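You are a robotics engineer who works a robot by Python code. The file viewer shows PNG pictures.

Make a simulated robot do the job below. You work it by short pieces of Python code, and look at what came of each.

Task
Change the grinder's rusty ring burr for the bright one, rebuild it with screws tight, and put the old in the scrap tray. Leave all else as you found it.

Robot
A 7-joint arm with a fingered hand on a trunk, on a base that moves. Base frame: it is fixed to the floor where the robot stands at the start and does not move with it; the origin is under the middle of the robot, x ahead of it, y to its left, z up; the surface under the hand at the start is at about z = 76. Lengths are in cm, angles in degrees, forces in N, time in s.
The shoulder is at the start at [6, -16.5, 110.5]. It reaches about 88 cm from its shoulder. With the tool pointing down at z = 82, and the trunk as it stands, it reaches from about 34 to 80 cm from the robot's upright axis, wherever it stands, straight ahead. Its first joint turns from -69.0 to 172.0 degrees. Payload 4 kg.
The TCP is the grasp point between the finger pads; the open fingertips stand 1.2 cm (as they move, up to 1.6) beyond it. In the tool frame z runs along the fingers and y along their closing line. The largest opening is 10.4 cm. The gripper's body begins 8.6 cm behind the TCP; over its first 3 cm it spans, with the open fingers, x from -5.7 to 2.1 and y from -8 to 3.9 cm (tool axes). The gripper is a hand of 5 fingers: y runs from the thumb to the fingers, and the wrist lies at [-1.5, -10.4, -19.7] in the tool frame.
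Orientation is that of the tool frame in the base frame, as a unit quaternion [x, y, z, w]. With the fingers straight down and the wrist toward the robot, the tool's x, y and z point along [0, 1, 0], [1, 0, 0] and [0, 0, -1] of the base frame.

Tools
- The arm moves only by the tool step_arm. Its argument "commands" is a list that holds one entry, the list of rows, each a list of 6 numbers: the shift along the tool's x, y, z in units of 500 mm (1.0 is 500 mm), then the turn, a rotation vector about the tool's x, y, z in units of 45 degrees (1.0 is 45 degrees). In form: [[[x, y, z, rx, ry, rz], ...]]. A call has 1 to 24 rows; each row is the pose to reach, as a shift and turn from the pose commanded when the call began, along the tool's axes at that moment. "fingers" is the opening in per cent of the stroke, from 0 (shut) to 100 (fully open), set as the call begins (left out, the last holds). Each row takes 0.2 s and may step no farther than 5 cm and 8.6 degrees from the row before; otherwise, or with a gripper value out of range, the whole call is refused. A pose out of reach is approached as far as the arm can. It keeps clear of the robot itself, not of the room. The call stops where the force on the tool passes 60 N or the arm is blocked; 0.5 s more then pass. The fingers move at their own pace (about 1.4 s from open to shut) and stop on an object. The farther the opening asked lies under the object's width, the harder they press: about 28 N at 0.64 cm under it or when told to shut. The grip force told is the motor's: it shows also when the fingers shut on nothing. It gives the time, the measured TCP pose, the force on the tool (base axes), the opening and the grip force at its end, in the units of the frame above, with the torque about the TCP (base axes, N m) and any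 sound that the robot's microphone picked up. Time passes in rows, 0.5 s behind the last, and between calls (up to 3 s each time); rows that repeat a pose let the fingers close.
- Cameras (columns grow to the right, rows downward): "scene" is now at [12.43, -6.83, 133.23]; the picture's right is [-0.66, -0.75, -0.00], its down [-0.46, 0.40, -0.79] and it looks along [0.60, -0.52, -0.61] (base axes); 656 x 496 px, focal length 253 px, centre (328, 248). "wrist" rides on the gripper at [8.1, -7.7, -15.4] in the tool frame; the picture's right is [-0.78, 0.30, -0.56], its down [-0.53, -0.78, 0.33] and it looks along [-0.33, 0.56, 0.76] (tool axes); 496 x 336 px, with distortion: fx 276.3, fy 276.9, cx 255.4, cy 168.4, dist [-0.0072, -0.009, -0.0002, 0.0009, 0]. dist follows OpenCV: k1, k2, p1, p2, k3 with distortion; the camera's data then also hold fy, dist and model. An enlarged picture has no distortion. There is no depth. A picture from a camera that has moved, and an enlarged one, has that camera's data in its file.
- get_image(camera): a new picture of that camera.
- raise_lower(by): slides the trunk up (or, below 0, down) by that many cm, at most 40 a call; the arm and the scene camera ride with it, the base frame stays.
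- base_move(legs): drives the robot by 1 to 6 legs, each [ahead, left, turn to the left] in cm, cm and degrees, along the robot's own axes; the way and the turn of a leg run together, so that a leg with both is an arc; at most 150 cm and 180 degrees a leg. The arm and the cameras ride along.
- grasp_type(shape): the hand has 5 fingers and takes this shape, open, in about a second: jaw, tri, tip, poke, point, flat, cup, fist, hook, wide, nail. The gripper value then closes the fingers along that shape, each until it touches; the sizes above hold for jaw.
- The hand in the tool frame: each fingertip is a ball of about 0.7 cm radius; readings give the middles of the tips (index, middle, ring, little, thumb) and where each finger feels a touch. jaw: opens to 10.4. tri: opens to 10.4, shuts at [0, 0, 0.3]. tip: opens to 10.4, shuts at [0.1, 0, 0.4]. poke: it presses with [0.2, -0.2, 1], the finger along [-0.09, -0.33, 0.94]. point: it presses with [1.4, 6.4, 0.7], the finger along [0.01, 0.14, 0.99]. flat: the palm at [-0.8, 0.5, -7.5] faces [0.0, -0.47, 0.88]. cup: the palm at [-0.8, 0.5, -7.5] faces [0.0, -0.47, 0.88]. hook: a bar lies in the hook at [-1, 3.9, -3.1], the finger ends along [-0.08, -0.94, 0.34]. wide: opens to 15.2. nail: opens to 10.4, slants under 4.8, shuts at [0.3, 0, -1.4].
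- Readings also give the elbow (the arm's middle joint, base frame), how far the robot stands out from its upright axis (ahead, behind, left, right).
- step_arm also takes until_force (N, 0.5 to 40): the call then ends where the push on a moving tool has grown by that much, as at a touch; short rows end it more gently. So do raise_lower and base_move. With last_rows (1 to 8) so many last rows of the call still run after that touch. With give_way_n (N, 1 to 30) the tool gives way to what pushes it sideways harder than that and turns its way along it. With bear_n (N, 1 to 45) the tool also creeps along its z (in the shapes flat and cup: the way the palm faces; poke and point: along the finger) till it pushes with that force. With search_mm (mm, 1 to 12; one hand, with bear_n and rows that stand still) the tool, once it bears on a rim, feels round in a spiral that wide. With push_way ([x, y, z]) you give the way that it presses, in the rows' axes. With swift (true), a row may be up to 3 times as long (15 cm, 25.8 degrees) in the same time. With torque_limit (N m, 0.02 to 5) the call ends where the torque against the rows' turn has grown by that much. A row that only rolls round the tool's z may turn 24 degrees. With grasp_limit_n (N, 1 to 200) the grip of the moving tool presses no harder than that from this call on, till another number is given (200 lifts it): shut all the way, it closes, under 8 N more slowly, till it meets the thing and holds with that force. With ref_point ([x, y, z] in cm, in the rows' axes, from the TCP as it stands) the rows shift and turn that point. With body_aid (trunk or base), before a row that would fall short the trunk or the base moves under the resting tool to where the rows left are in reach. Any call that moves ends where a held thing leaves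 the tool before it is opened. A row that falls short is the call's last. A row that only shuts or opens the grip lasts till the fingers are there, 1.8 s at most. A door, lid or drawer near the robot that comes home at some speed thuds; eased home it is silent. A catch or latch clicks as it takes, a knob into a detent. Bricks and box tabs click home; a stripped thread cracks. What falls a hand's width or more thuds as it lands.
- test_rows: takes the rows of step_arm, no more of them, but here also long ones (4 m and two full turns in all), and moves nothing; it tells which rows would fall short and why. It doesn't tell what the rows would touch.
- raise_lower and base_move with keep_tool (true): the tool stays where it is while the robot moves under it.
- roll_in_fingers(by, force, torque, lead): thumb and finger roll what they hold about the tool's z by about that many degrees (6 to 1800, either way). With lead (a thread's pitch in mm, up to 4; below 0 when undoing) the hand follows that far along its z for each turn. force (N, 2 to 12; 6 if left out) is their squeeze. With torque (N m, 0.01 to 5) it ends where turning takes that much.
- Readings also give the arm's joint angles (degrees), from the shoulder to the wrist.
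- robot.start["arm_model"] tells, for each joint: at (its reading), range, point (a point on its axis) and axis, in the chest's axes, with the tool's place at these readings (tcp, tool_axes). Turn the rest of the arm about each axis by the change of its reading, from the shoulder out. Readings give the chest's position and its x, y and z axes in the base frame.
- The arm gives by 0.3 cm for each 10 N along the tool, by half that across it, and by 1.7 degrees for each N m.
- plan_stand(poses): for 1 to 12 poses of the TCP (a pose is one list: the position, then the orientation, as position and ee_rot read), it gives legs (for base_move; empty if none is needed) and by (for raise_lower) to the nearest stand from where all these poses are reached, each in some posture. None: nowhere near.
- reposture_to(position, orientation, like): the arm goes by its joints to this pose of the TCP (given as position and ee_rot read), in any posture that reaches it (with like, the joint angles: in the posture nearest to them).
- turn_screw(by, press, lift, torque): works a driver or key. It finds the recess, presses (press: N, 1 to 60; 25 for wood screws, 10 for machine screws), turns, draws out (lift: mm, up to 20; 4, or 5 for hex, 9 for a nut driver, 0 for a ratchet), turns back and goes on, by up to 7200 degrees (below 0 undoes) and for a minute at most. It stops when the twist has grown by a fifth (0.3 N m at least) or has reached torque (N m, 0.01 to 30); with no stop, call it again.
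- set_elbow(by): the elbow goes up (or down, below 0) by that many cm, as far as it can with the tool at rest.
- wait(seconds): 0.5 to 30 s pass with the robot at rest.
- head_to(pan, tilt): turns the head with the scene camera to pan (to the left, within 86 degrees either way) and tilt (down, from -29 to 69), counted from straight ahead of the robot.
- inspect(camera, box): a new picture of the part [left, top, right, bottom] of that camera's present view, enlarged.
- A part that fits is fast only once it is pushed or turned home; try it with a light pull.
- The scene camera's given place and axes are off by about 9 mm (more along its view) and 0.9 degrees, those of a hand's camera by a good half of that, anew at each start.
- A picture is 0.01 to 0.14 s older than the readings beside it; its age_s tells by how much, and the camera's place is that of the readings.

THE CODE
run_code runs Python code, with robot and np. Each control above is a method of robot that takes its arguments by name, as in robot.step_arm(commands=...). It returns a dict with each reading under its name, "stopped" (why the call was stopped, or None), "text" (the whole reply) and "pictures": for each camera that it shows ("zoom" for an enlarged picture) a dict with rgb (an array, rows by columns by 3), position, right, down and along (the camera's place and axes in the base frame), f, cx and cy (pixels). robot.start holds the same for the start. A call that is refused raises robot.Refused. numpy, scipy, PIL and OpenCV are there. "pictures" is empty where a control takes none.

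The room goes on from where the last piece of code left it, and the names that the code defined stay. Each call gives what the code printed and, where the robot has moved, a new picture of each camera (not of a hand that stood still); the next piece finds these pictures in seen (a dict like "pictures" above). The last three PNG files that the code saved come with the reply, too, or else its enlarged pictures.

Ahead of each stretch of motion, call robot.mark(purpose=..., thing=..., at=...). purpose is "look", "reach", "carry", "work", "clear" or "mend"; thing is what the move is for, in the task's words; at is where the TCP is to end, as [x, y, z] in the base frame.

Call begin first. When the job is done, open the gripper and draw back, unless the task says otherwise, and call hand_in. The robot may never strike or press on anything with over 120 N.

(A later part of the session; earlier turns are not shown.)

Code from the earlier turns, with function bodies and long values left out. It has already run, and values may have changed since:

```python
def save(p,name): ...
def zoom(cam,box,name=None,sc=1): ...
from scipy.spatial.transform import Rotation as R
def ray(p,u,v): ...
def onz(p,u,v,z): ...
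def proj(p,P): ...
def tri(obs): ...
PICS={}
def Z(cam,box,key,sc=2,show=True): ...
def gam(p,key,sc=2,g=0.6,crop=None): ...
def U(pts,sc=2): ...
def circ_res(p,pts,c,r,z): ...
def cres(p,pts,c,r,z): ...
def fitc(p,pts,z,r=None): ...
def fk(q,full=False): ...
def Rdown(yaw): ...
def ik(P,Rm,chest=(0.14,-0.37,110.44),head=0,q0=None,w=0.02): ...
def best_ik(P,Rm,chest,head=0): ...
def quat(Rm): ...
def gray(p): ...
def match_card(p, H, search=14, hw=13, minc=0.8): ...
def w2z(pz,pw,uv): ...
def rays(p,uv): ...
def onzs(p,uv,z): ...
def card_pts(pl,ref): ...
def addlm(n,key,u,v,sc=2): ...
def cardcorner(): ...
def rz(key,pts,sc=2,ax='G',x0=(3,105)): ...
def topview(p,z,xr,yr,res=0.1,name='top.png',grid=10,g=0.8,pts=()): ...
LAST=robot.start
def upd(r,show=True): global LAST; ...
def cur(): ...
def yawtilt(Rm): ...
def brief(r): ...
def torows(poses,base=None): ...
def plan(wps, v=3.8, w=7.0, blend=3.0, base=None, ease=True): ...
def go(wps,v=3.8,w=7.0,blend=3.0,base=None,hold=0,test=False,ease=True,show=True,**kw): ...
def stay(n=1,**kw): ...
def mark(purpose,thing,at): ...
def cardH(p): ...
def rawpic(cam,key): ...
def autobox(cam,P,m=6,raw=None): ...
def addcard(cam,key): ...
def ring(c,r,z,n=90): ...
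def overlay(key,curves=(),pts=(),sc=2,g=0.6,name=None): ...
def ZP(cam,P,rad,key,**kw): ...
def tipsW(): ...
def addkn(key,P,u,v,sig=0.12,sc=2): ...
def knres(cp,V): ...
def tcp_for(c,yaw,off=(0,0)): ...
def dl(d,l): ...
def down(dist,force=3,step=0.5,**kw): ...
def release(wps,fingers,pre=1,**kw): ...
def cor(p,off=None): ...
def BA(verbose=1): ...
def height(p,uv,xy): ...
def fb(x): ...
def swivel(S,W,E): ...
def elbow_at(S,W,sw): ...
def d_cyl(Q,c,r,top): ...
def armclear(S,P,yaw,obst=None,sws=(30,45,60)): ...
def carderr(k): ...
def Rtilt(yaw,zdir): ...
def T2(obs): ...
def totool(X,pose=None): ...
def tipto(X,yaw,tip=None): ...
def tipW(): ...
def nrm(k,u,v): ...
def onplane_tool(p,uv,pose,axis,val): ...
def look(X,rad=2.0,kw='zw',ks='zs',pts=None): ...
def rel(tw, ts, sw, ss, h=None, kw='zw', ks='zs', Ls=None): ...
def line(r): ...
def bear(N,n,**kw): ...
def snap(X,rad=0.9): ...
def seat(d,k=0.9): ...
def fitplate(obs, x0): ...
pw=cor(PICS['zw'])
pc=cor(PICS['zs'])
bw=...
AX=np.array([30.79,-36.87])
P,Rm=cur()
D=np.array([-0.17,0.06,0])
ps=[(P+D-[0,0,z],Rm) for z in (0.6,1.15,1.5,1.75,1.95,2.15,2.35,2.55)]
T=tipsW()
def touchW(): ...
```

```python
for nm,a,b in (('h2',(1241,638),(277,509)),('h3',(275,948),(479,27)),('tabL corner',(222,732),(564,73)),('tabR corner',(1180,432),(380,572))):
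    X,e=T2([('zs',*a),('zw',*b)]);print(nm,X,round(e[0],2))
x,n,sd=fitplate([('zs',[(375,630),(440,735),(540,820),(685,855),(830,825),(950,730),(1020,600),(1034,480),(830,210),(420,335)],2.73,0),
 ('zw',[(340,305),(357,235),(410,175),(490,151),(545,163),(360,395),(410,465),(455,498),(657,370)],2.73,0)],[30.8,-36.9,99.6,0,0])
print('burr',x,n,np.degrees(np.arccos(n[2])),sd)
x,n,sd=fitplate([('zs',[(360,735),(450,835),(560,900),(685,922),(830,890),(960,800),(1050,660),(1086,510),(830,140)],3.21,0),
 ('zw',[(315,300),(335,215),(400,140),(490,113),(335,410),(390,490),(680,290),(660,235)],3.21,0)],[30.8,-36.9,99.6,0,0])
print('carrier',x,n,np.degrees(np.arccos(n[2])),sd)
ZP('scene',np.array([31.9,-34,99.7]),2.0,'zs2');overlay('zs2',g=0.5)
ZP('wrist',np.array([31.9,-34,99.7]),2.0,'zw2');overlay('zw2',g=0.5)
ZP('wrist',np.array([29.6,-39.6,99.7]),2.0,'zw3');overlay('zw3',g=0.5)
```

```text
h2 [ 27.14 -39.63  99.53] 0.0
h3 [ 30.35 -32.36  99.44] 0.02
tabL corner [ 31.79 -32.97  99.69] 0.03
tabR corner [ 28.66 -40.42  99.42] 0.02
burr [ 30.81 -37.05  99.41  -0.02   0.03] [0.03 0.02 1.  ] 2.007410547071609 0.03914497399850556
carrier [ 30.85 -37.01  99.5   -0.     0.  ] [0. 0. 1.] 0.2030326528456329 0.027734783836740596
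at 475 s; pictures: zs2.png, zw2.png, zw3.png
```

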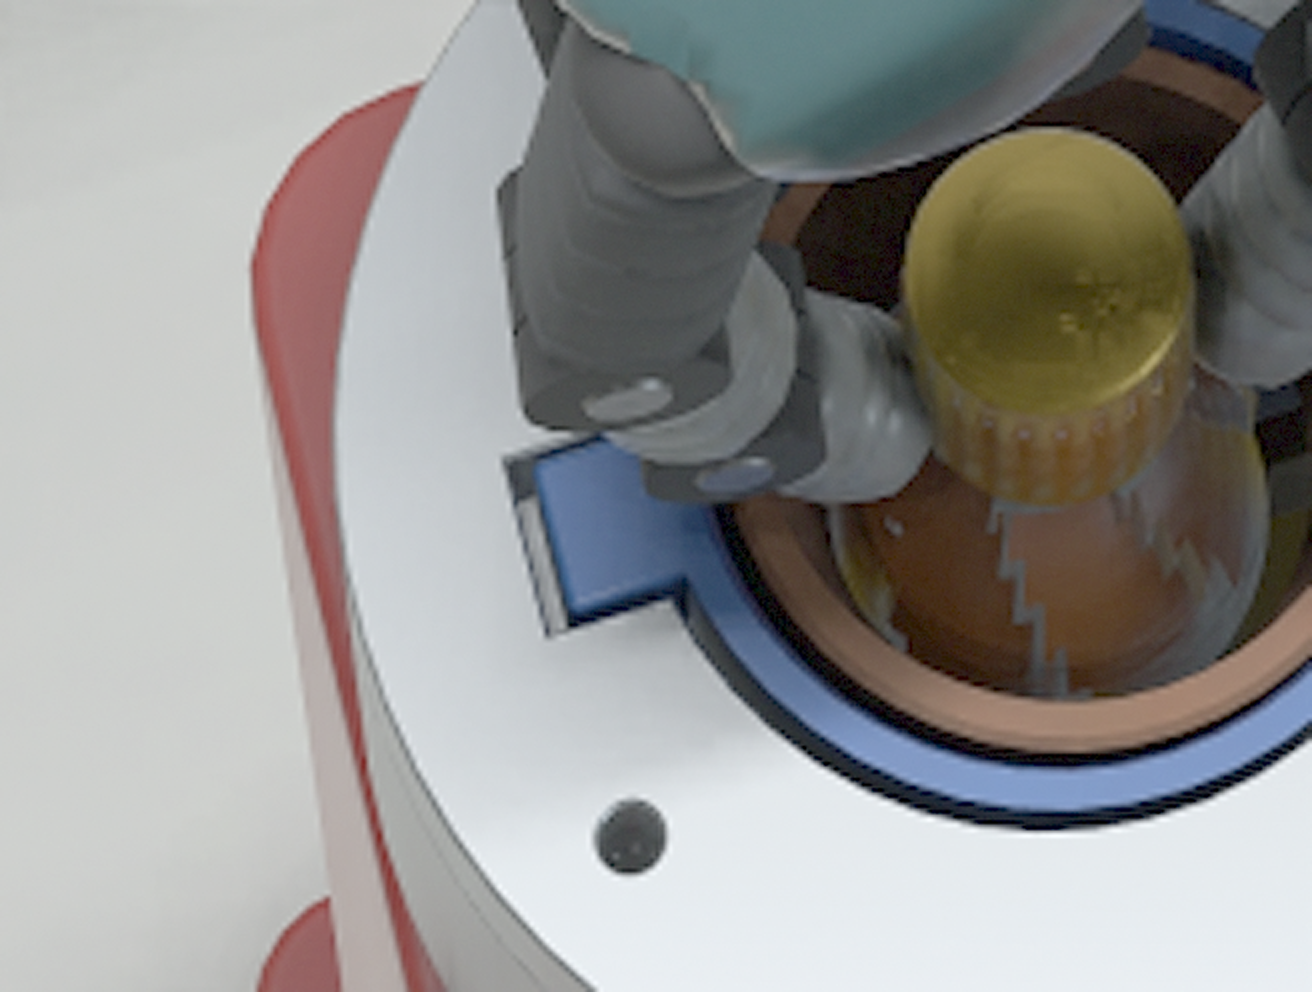

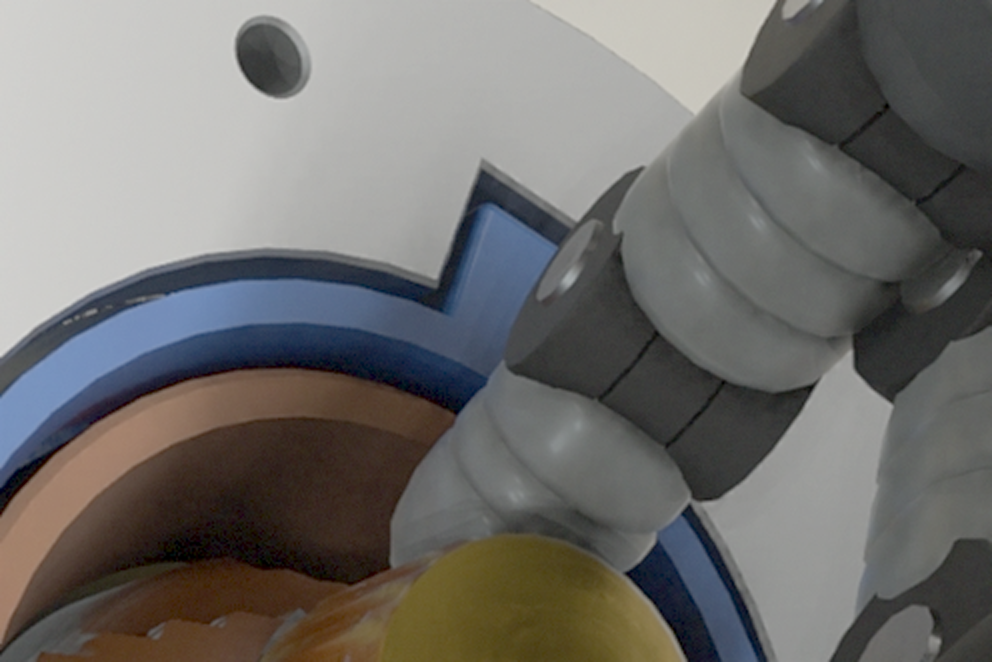

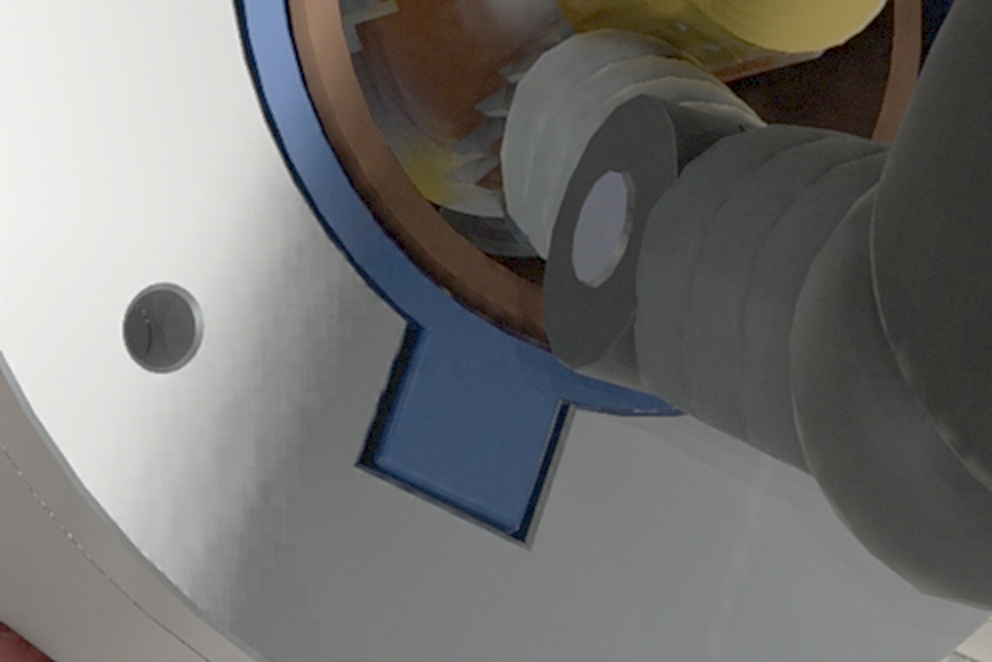

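```python
P,Rm=cur()
for nm,a,b,i in (('index DIP',(376,600),(594,112),0),('thumb IP',(1068,348),(497,460),4)):
    X,e=T2([('zs',*a),('zw',*b)]);t=totool(X);c=np.array(LAST['fingertips'][i]);d=c-t
    print(nm,t,round(e[0],2),'to tip',d,'slant',np.degrees(np.arctan2(abs(d[1]),d[2])))
# nut geometry
X,e=T2([('zs',680,385),('zw',592,290)]);print('nut top',X,e[0])
print(height(cor(PICS['zs']),(680,628),AX+np.array([-0.77,0.64])*1.1))
```

```text
index DIP [ 0.73  2.68 -0.66] 0.01 to tip [-0.79 -1.09  0.93] slant 49.65876023645772
thumb IP [ 0.85 -2.96 -1.58] 0.01 to tip [-0.82  1.28  1.76] slant 35.99712265640444
nut top [ 30.87 -36.95 101.44] 0.035549389290339045
[ 29.96 -36.15 100.02]
at 475 s; pictures: none, as the robot has not moved
```

```python
P,Rm=cur()
Rt=Rm@R.from_rotvec([-np.radians(3),0,0]).as_matrix()
mark('work','rusty ring burr, held from inside',P-[0,0,0.6])
ps=[(P-[0,0,z],Rt) for z in (0.1,0.25,0.4,0.55,0.7,0.85)]
upd(robot.step_arm(commands=[torows(ps)],until_force=6))
T=tipsW();print(T[[0,4]],np.linalg.norm(T[[0,4],:2]-AX,axis=1))
print([(t,np.linalg.norm(t[:2]-AX).round(2)) for t in touchW() if t is not None])
for c,k in (('wrist','zw'),('scene','zs')):
    ZP(c,np.array([*AX,100.0]),4.6,k);overlay(k,pts=list(T[[0,4]]))
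```

```text
t 475.7 P [30.89, -36.9, 100.49] yaw/tilt (np.float64(66.21), array([0.83, 2.28])) F [-0.4, -0.3, 3.5] T [0.05, -0.02, 0.01] w 2.67 ff 0.1 stop stopped in row 3: the held thing left the tool; the commanded pose is now the measured one
   tips [[-0.04, 1.92, 0.41], [-0.85, -0.52, -4.94], [-2.5, -0.82, -5.68], [-3.61, -0.9, -6.28], [0.02, -2.07, 0.33]] q [-20.8, 59.7, 1.8, 114.7, 87.3, -58.7, -56.4] elb [-2.74, -56.8, 124.39] chest [-4.44, -11.56, 141.0]
    {'touch': [[0.33, 2.17, 1.03], None, None, None, [0.35, -2.63, 0.78]], "joints allow a turn about the tool's z of": [170.0, -170.0], 'stopped in row 3': 'the held thing left the tool; the commanded pose is now the measured one'}
[[ 31.71 -35.14 100.16]
 [ 30.04 -38.77 100.07]] [1.95 2.04]
[(array([ 31.48, -34.74,  99.55]), np.float64(2.24)), (array([ 29.52, -39.13,  99.6 ]), np.float64(2.59))]
at 476 s; pictures: scene, wrist, zw.png, zs.png
```

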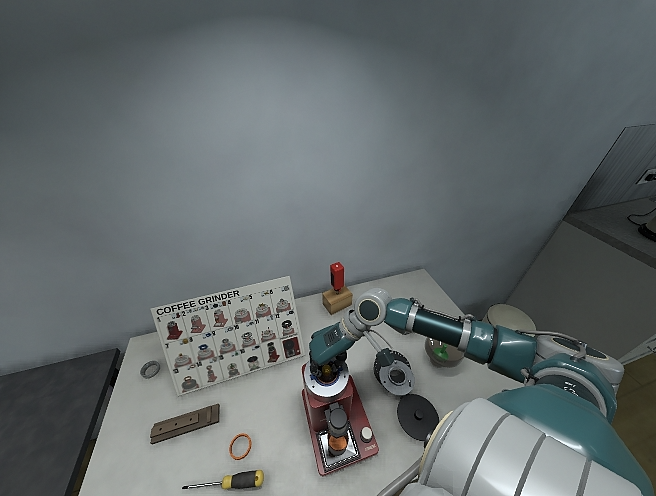

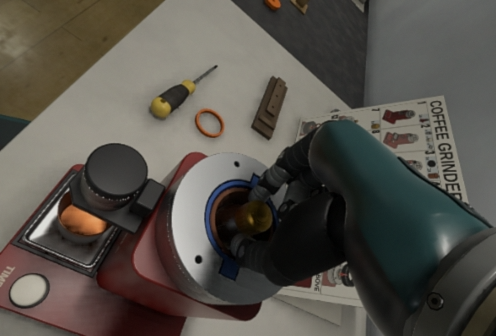

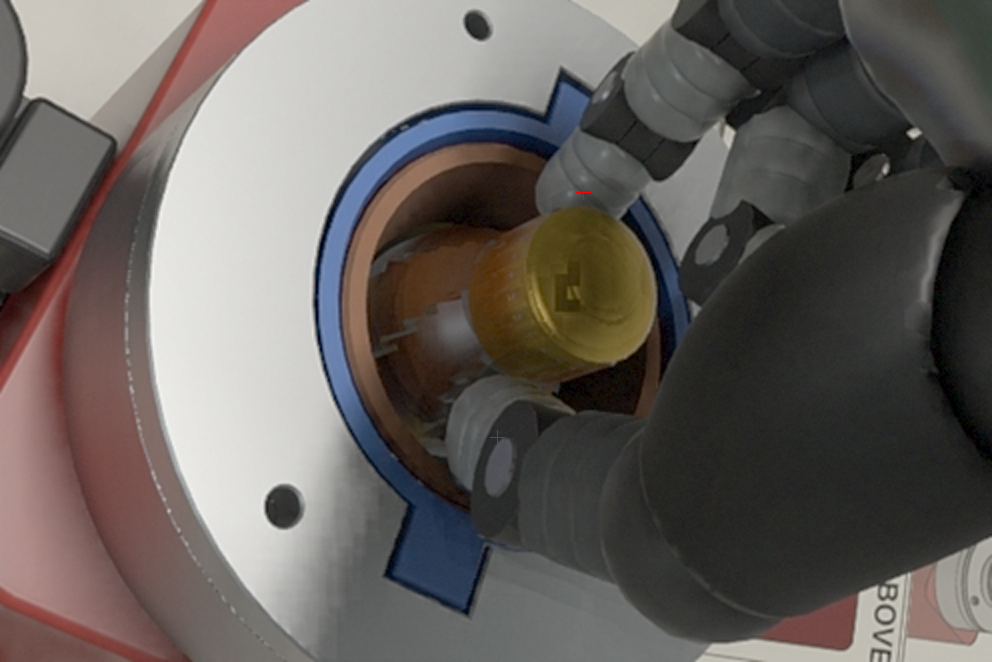

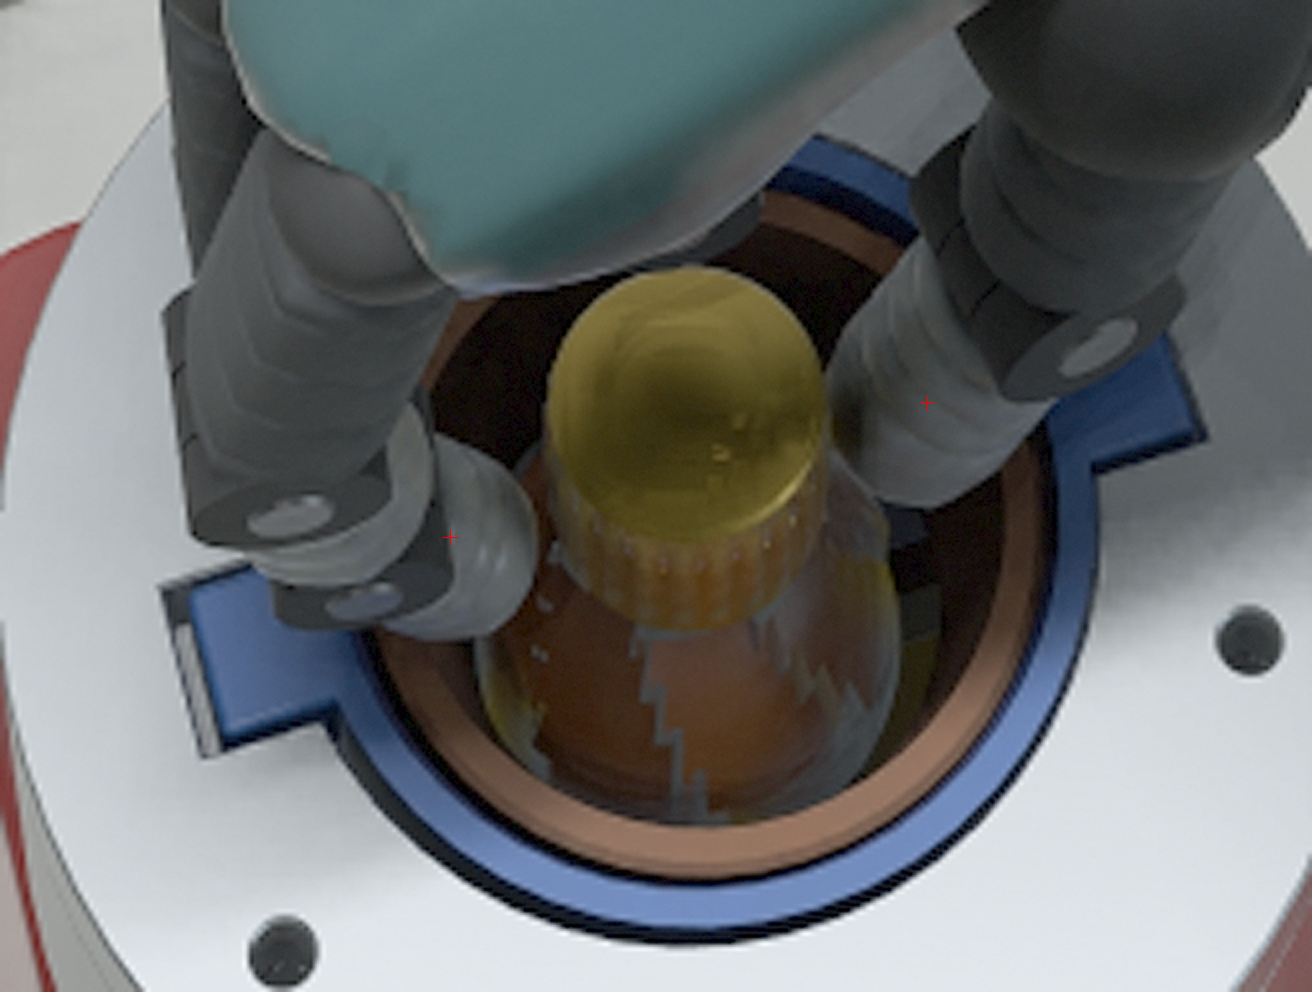

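```python
P,Rm=cur()
ps=[(P+[-0.02,-0.05,-z],Rm) for z in (0,0.1,0.25,0.4,0.55,0.7,0.85,1.0)]
upd(robot.step_arm(commands=[torows(ps)],fingers=19,grasp_limit_n=200,until_force=8))
T=tipsW();print(T[[0,4]],np.linalg.norm(T[[0,4],:2]-AX,axis=1))
print([(t,np.linalg.norm(t[:2]-AX).round(2)) for t in touchW() if t is not None])
for c,k in (('wrist','zw'),('scene','zs')):
    ZP(c,np.array([*AX,100.0]),4.6,k);overlay(k,pts=list(T[[0,4]]))
```

```text
t 478.1 P [30.83, -37.02, 100.12] yaw/tilt (np.float64(66.1), array([0.81, 2.17])) F [0.9, 0.7, 1.9] T [-0.01, 0.05, -0.02] w 2.0 ff 2.8 stop stopped in row 8: the force on the tool changed by as much as was asked; the commanded pose now lies on the row's line, as far along as the tool got
   tips [[0.03, 1.65, 0.37], [-0.91, -0.26, -5.4], [-2.49, -0.64, -6.13], [-3.73, -0.66, -6.66], [0.0, -1.6, 0.34]] q [-20.7, 59.5, 1.5, 114.0, 87.2, -58.6, -57.0] elb [-2.89, -56.8, 124.22] chest [-4.43, -11.54, 140.99]
    {'touch': [[0.23, 1.25, 0.49], None, None, None, [0.16, -1.08, 0.55]], "joints allow a turn about the tool's z of": [170.0, -160.0], 'stopped in row 8': "the force on the tool changed by as much as was asked; the commanded pose now lies on the row's line, as far along as the tool got"}
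[[ 31.48 -35.49  99.82]
 [ 30.19 -38.47  99.72]] [1.54 1.71]
[(array([ 31.13, -35.77,  99.68]), np.float64(1.16)), (array([ 30.25, -37.92,  99.53]), np.float64(1.18))]
at 478 s; pictures: scene, wrist, zw.png, zs.png
```

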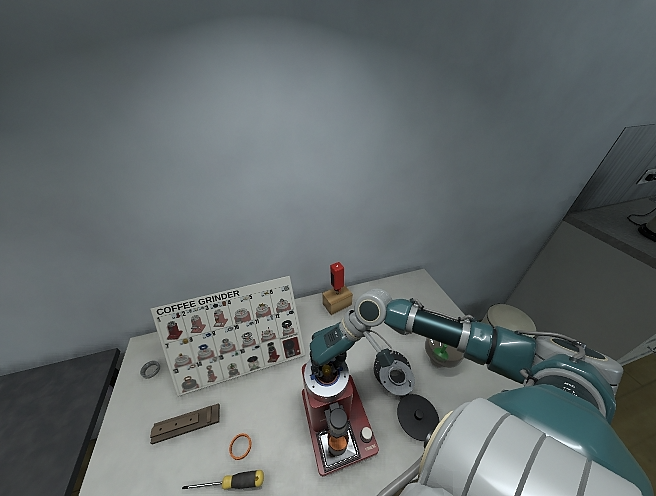

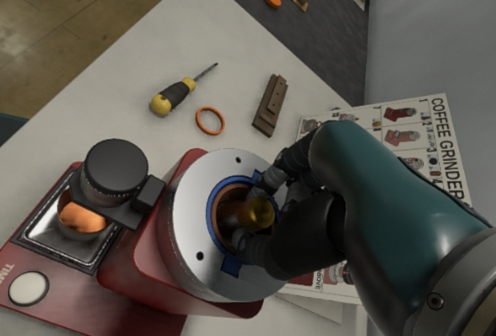

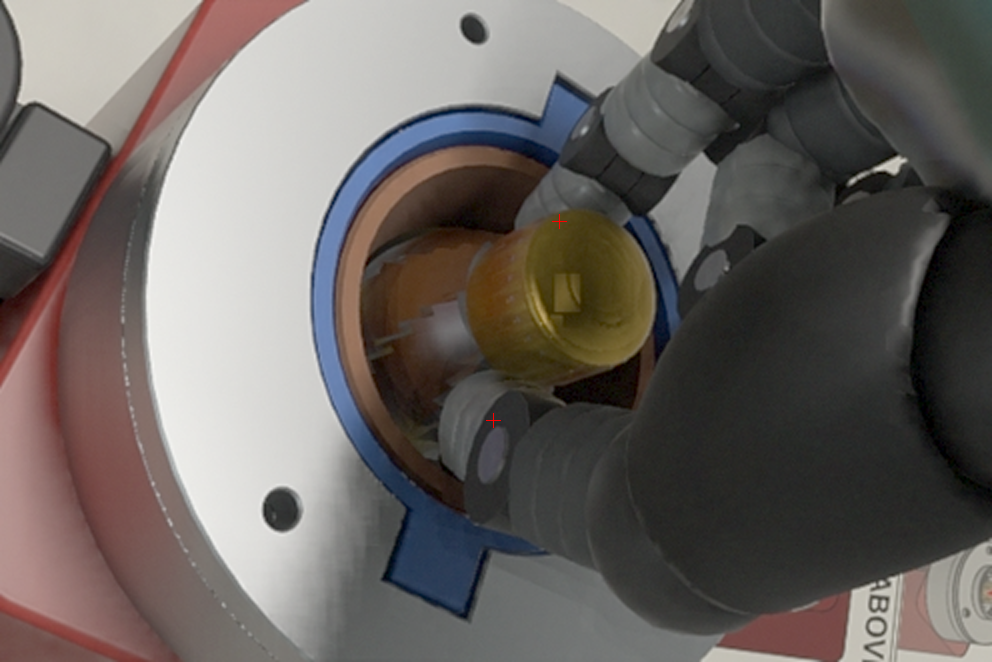

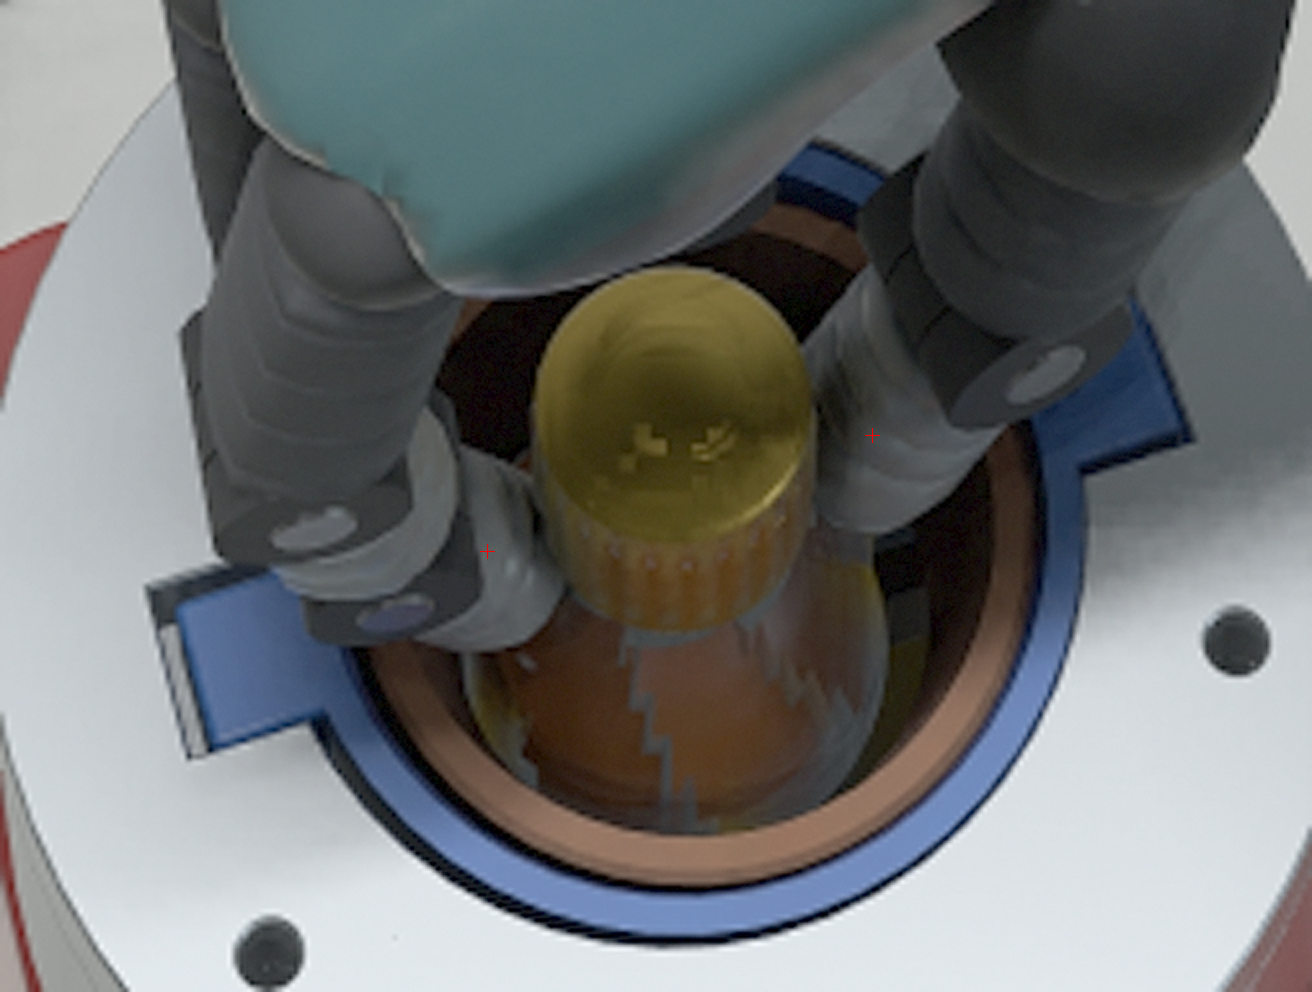

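```python
P,Rm=cur()
upd(robot.step_arm(commands=[torows([(P,Rm)]*3)],fingers=27))
print([(t,np.linalg.norm(t[:2]-AX).round(2)) for t in touchW() if t is not None])
P,Rm=cur()
upd(robot.step_arm(commands=[torows([(P+[0,0,z],Rm) for z in (0.2,0.45,0.7,0.9,0.9,0.9)])]))
T=tipsW();print(T[[0,4]],np.linalg.norm(T[[0,4],:2]-AX,axis=1))
print([(t,np.linalg.norm(t[:2]-AX).round(2)) for t in touchW() if t is not None])
for c,k in (('wrist','zw'),('scene','zs')):
    ZP(c,np.array([*AX,100.0]),4.6,k);overlay(k,pts=list(T[[0,4]]))
```

```text
t 480.1 P [30.92, -37.04, 100.2] yaw/tilt (np.float64(66.1), array([0.97, 2.37])) F [1.2, -1.7, 4.0] T [0.04, -0.03, 0.02] w 2.7 ff 0.0 stop None
   tips [[0.17, 1.79, 0.35], [-0.89, -0.36, -5.25], [-2.4, -0.63, -6.11], [-3.73, -0.65, -6.63], [-0.01, -1.73, 0.18]] q [-20.7, 59.4, 1.5, 114.0, 87.3, -58.6, -57.1] elb [-2.9, -56.83, 123.92] chest [-4.44, -11.55, 141.0]
    {'mean force': [1.33, -1.33, 3.16], 'touch': [[0.53, 2.32, 0.68], None, None, None, [0.2, -2.24, 0.54]], "joints allow a turn about the tool's z of": [170.0, -160.0]}
[(array([ 31.39, -34.68,  99.63]), np.float64(2.27)), (array([ 29.84, -38.98,  99.56]), np.float64(2.32))]
t 481.9 P [30.77, -37.08, 100.88] yaw/tilt (np.float64(66.1), array([0.79, 2.06])) F [-0.3, -1.1, 0.4] T [0.02, -0.02, -0.01] w 2.78 ff 0.0 stop None
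   tips [[0.21, 1.94, 0.39], [-0.89, -0.36, -5.25], [-2.4, -0.63, -6.11], [-3.73, -0.65, -6.63], [0.17, -2.49, 0.41]] q [-21.1, 60.2, 2.5, 115.1, 87.6, -58.9, -55.9] elb [-2.78, -57.22, 124.67] chest [-4.45, -11.55, 140.99]
    {'mean force': [0.88, 0.57, 0.57], 'touch': [None, None, None, None, [0.14, -2.77, 1.22]], "joints allow a turn about the tool's z of": [170.0, -170.0]}
[[ 31.37 -35.21 100.57]
 [ 29.61 -39.27 100.37]] [1.76 2.67]
[(array([ 29.54, -39.51,  99.55]), np.float64(2.92))]
at 482 s; pictures: scene, wrist, zw.png, zs.png
```

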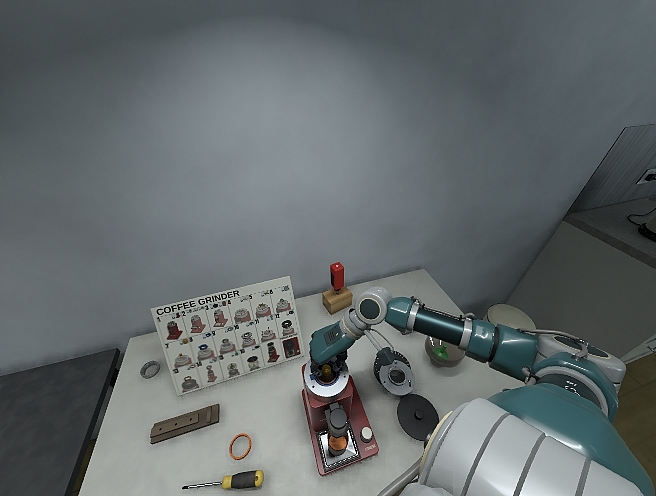

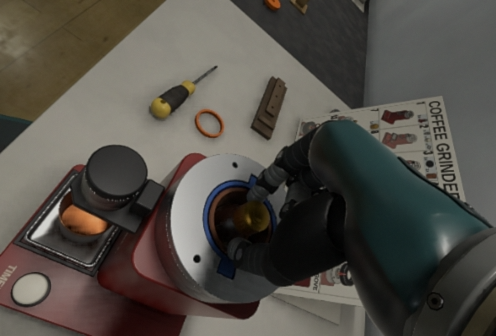

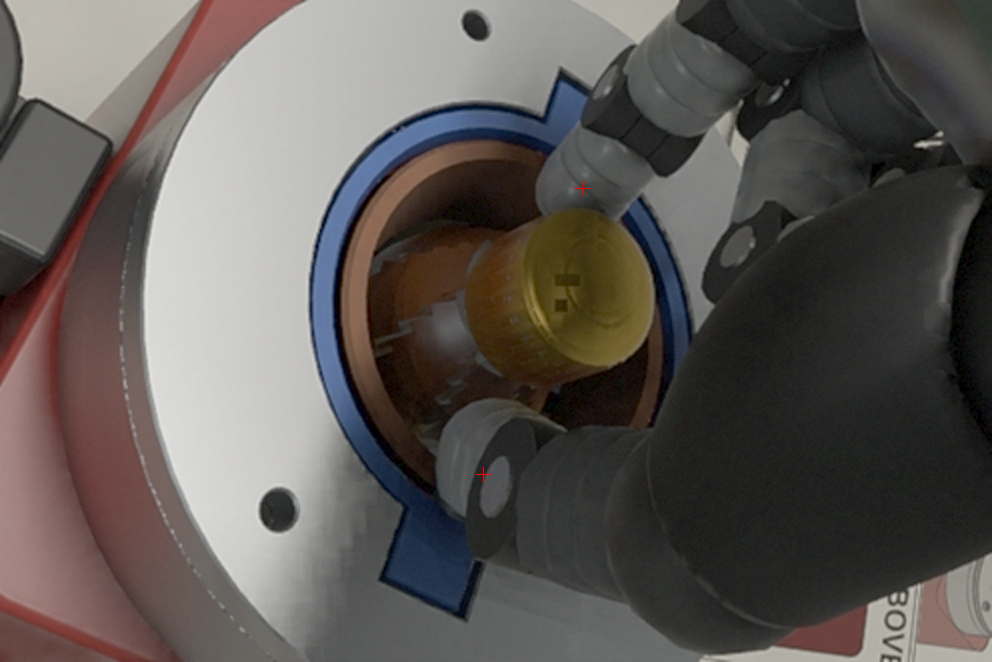

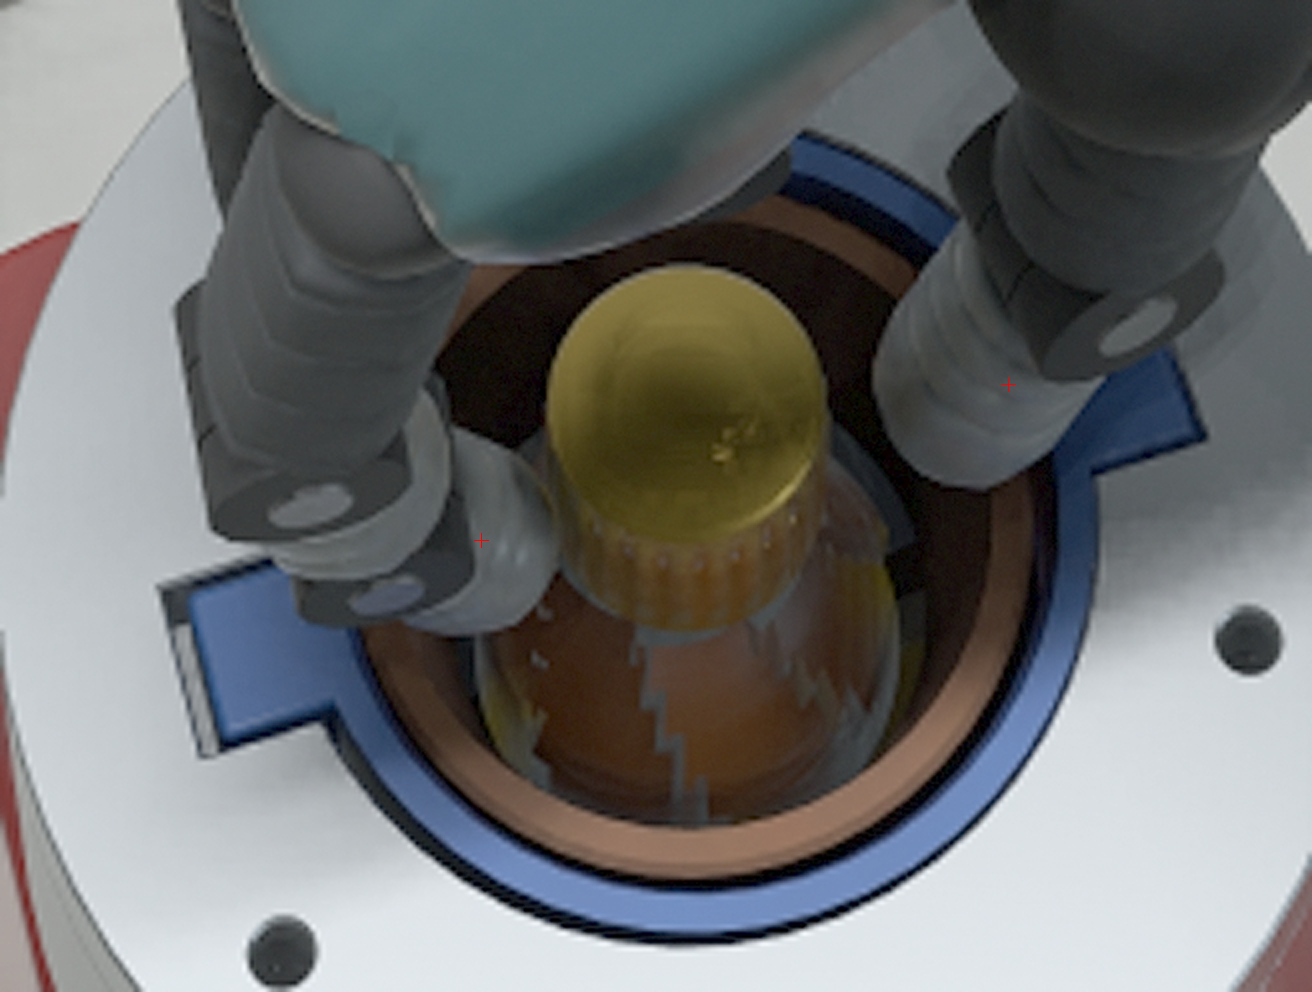

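```python
P,Rm=cur()
Rt=Rm@R.from_rotvec([-np.radians(2.8),0,0]).as_matrix()
mark('work','rusty ring burr: nails into the groove round it',P-[0,0,0.25])
upd(robot.step_arm(commands=[torows([(P-[0,0,0.15],Rt),(P-[0,0,0.28],Rt),(P-[0,0,0.28],Rt)])]))
CC=np.array([30.85,-37.01])
def rep():
    T=tipsW();print(' tips',T[[0,4]].round(2).tolist(),np.linalg.norm(T[[0,4],:2]-CC,axis=1))
    print(' touch',[(t.round(2).tolist(),np.linalg.norm(t[:2]-CC).round(2)) for t in touchW() if t is not None])
rep()
for c,k in (('wrist','zw'),('scene','zs')):
    ZP(c,np.array([*AX,100.0]),4.6,k);overlay(k)
```

```text
t 483.1 P [30.76, -37.04, 100.54] yaw/tilt (np.float64(66.19), array([1.76, 5.01])) F [0.7, 1.3, -0.2] T [-0.02, -0.03, -0.01] w 2.94 ff 0.1 stop None
   tips [[0.13, 2.15, 0.33], [-0.87, -0.41, -4.79], [-2.49, -0.71, -5.59], [-3.66, -0.81, -6.25], [-0.06, -2.14, 0.2]] q [-22.5, 58.7, 4.0, 113.6, 90.9, -58.5, -60.2] elb [-3.24, -56.62, 123.84] chest [-4.43, -11.53, 140.99]
    {'touch': [None, None, None, None, [0.37, -2.74, 0.92]], "joints allow a turn about the tool's z of": [170.0, -160.0]}
 tips [[31.52, -35.0, 100.41], [29.96, -39.0, 100.14]] [2.12 2.18]
 touch [([29.35, -39.31, 99.37], np.float64(2.74))]
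at 483 s; pictures: scene, wrist, zw.png, zs.png
```

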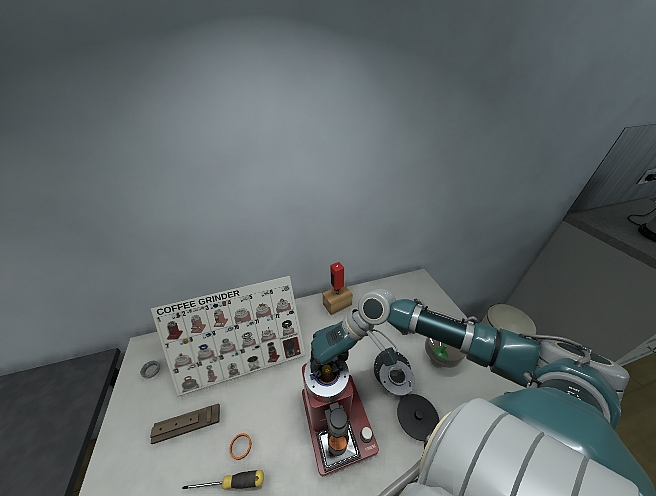

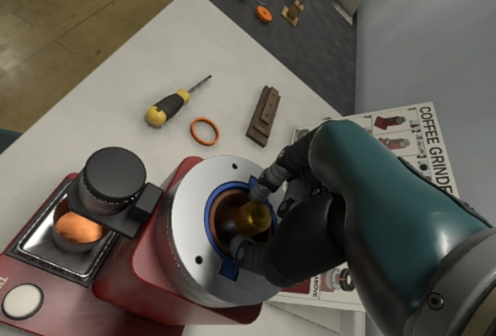

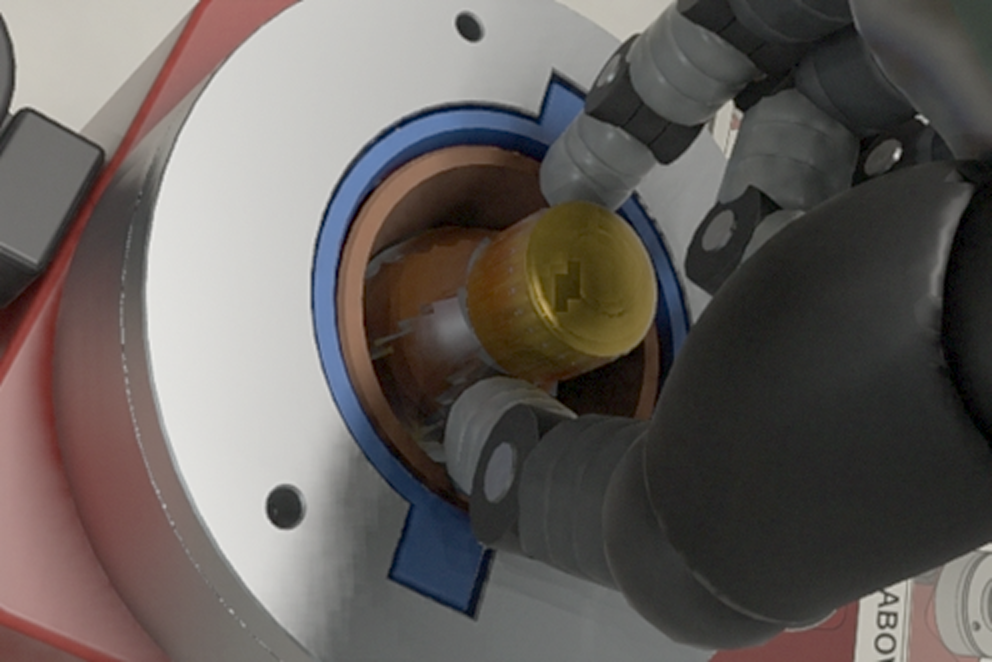

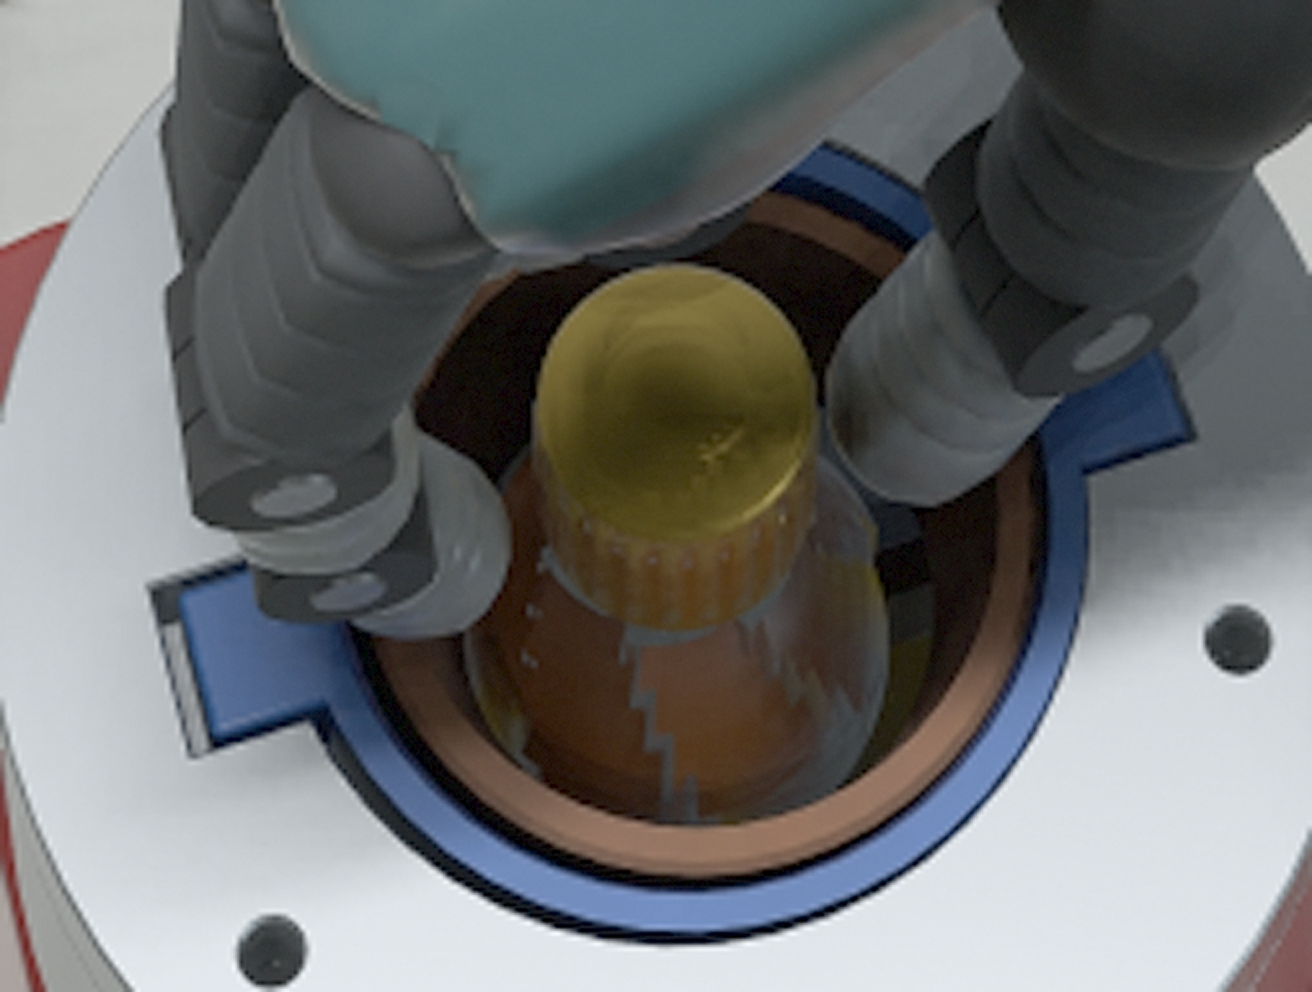

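```python
P,Rm=cur();R0=Rdown(66.5)
Pt=np.array([30.94,-36.82,100.5])
Rh=R.from_rotvec(0.5*R.from_matrix(R0@Rm.T).as_rotvec()).as_matrix()@Rm
upd(robot.step_arm(commands=[torows([((P+Pt)/2+[0,0,0.1],Rh),(Pt+[0,0,0.1],R0),(Pt,R0),(Pt,R0)])]))
rep();print(LAST['trunk travel left (down, up)'])
for c,k in (('wrist','zw'),('scene','zs')):
    ZP(c,np.array([*AX,100.0]),4.6,k);overlay(k)
```

```text
t 484.4 P [31.02, -36.68, 100.76] yaw/tilt (np.float64(66.21), array([0.3 , 0.29])) F [-2.2, 0.2, 6.6] T [0.09, -0.02, 0.04] w 2.77 ff 0.1 stop None
   tips [[0.02, 1.96, 0.44], [-0.87, -0.41, -4.79], [-2.49, -0.71, -5.59], [-3.59, -0.88, -6.19], [0.02, -2.18, 0.33]] q [-18.4, 60.6, -0.4, 115.5, 84.8, -59.4, -53.2] elb [-1.83, -56.98, 124.41] chest [-4.66, -11.45, 140.95]
    {'touch': [[0.22, 2.19, 1.17], None, None, None, None], "joints allow a turn about the tool's z of": [170.0, -170.0]}
 tips [[31.79, -34.88, 100.33], [30.12, -38.67, 100.42]] [2.33 1.81]
 touch [([31.71, -34.58, 99.6], np.float64(2.58))]
[-90.5, 0.5]
at 484 s; pictures: scene, wrist, zw.png, zs.png
```

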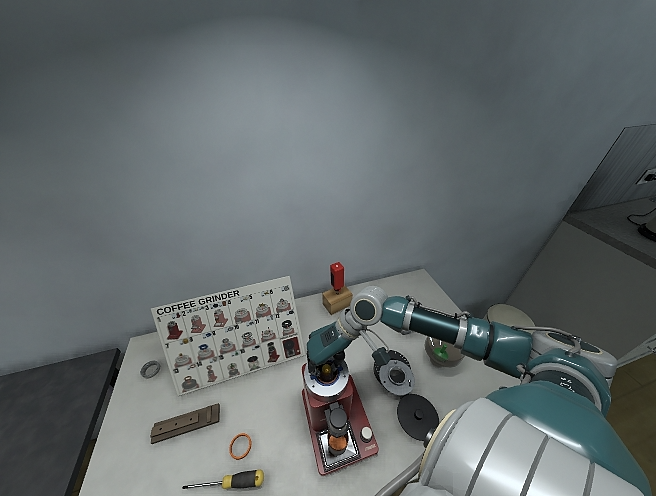

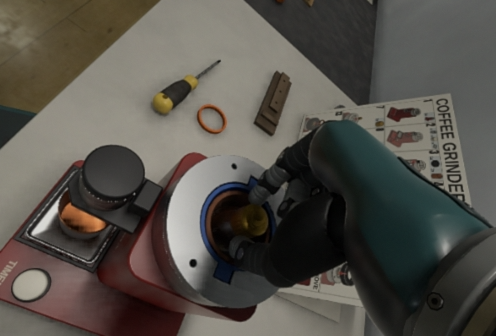

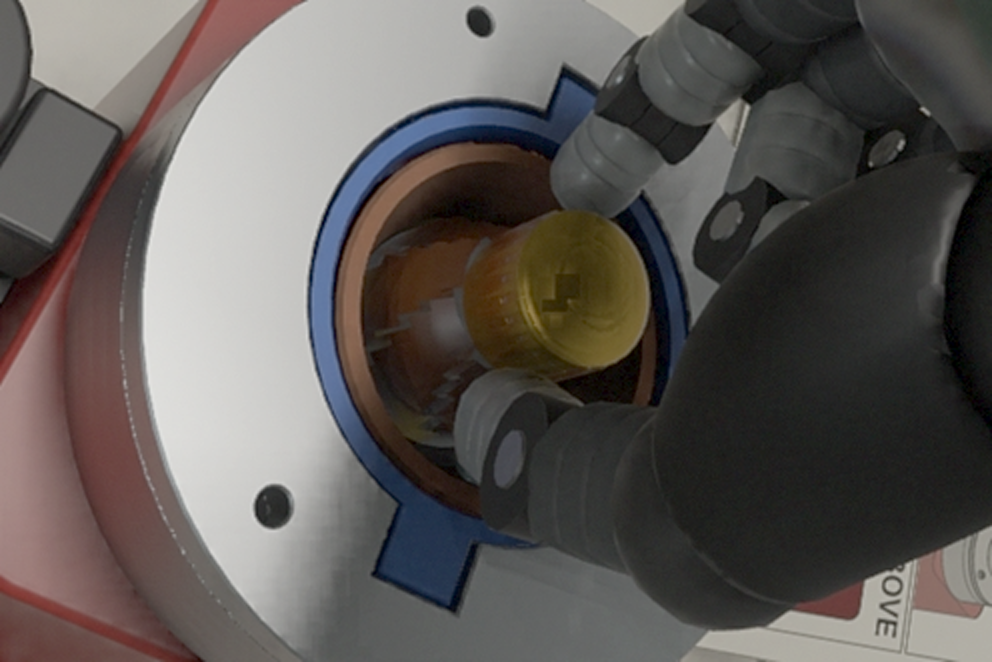

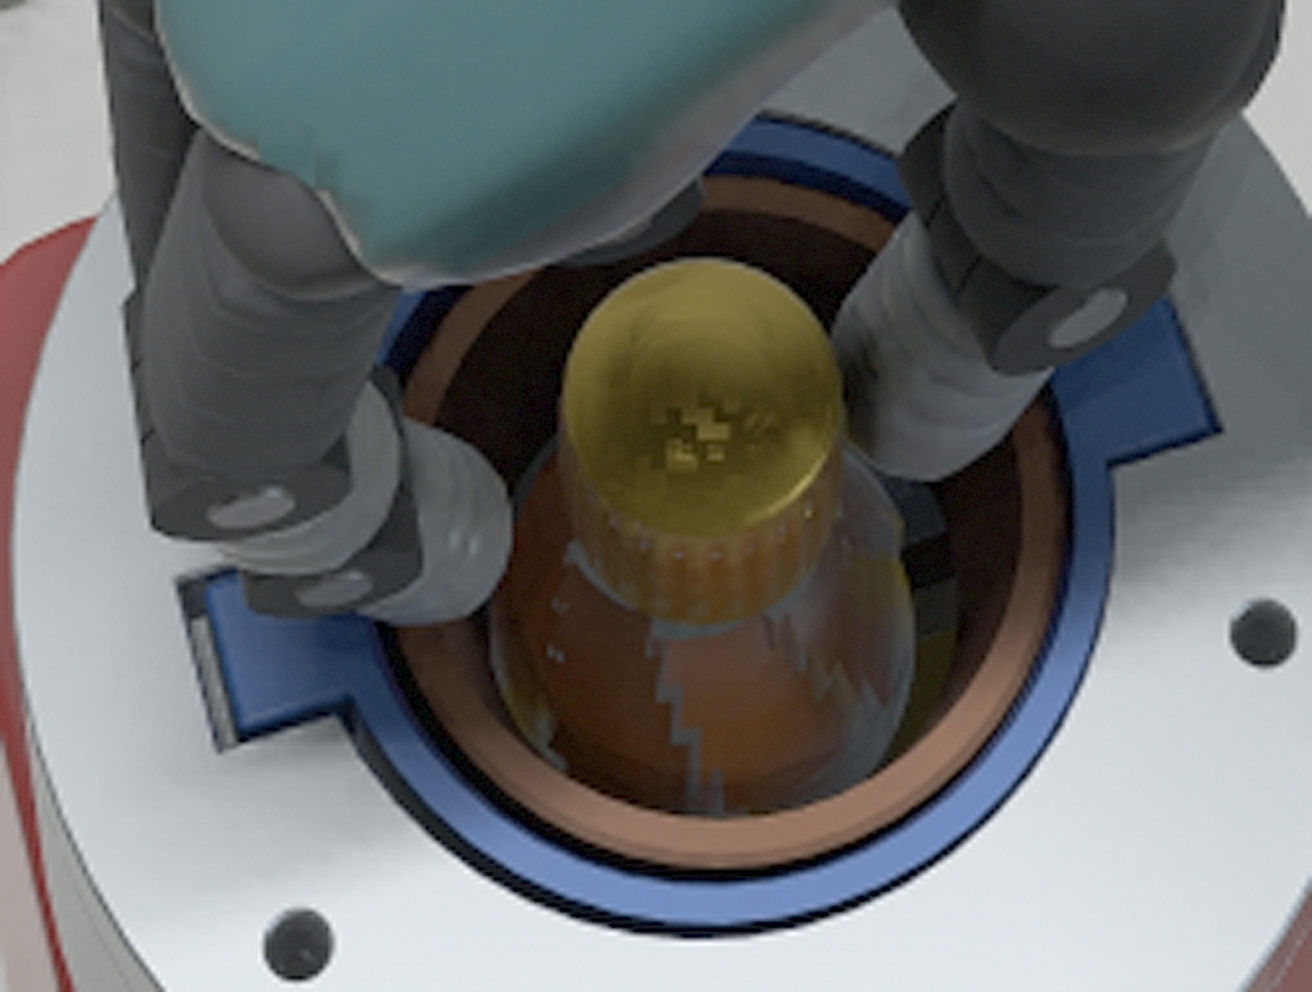

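```python
def gaps(show=True):
    ZP('scene',np.array([*AX,99.55]),3.6,'zg')
    p=PICS['zg'];pc=cor(p);a=np.asarray(p['rgb']).astype(float)
    out={}
    from scipy.ndimage import map_coordinates as mc
    rs=np.arange(2.1,3.7,0.01);bo=[];ci=[]
    for ang in range(0,360,6):
        d=np.array([np.cos(np.radians(ang)),np.sin(np.radians(ang))])
        uv=proj(pc,np.c_[AX+rs[:,None]*d,np.full(len(rs),99.55)])
        c=np.stack([mc(a[...,k],[uv[:,1],uv[:,0]],order=1) for k in range(3)],1)
        red=c[:,0]-c[:,2];blu=c[:,2]-c[:,0]
        out[ang]=(red,blu,c)
    if show: overlay('zg')
    return out
upd(robot.raise_lower(by=0.35),False);line(LAST)
upd(robot.step_arm(commands=[[[0]*6]*1],fingers=22),False);line(LAST);rep()
upd(robot.raise_lower(by=-0.3),False);line(LAST);rep()
ZP('scene',np.array([*AX,100.0]),4.6,'zs');overlay('zs')
```

```text
t 485.2 P [31.04, -36.81, 100.78] F [0.1, 0.2, -0.3] mean None T [0.01, -0.01, 0.02] None None
  t 486.4 P [31.15, -36.86, 100.89] F [0.2, -1.5, 0.7] mean [0.27, -1.18, 0.02] T [0.0, -0.01, 0.03] None None
 tips [[31.59, -35.72, 100.55], [30.54, -38.54, 100.7]] [1.49 1.56]
 touch [([31.28, -36.01, 100.6], np.float64(1.09)), ([30.44, -38.01, 100.7], np.float64(1.08))]
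  t 487.6 P [31.04, -36.86, 100.65] F [0.1, -0.8, 0.5] mean None T [0.03, -0.02, 0.02] None the held thing left the tool; the commanded pose is now the measured one
 tips [[31.79, -35.23, 100.27], [30.32, -38.75, 100.4]] [2.01 1.82]
 touch [([31.6, -34.8, 99.53], np.float64(2.34)), ([30.47, -38.1, 100.34], np.float64(1.15))]
at 488 s; pictures: scene, wrist, zs.png
```

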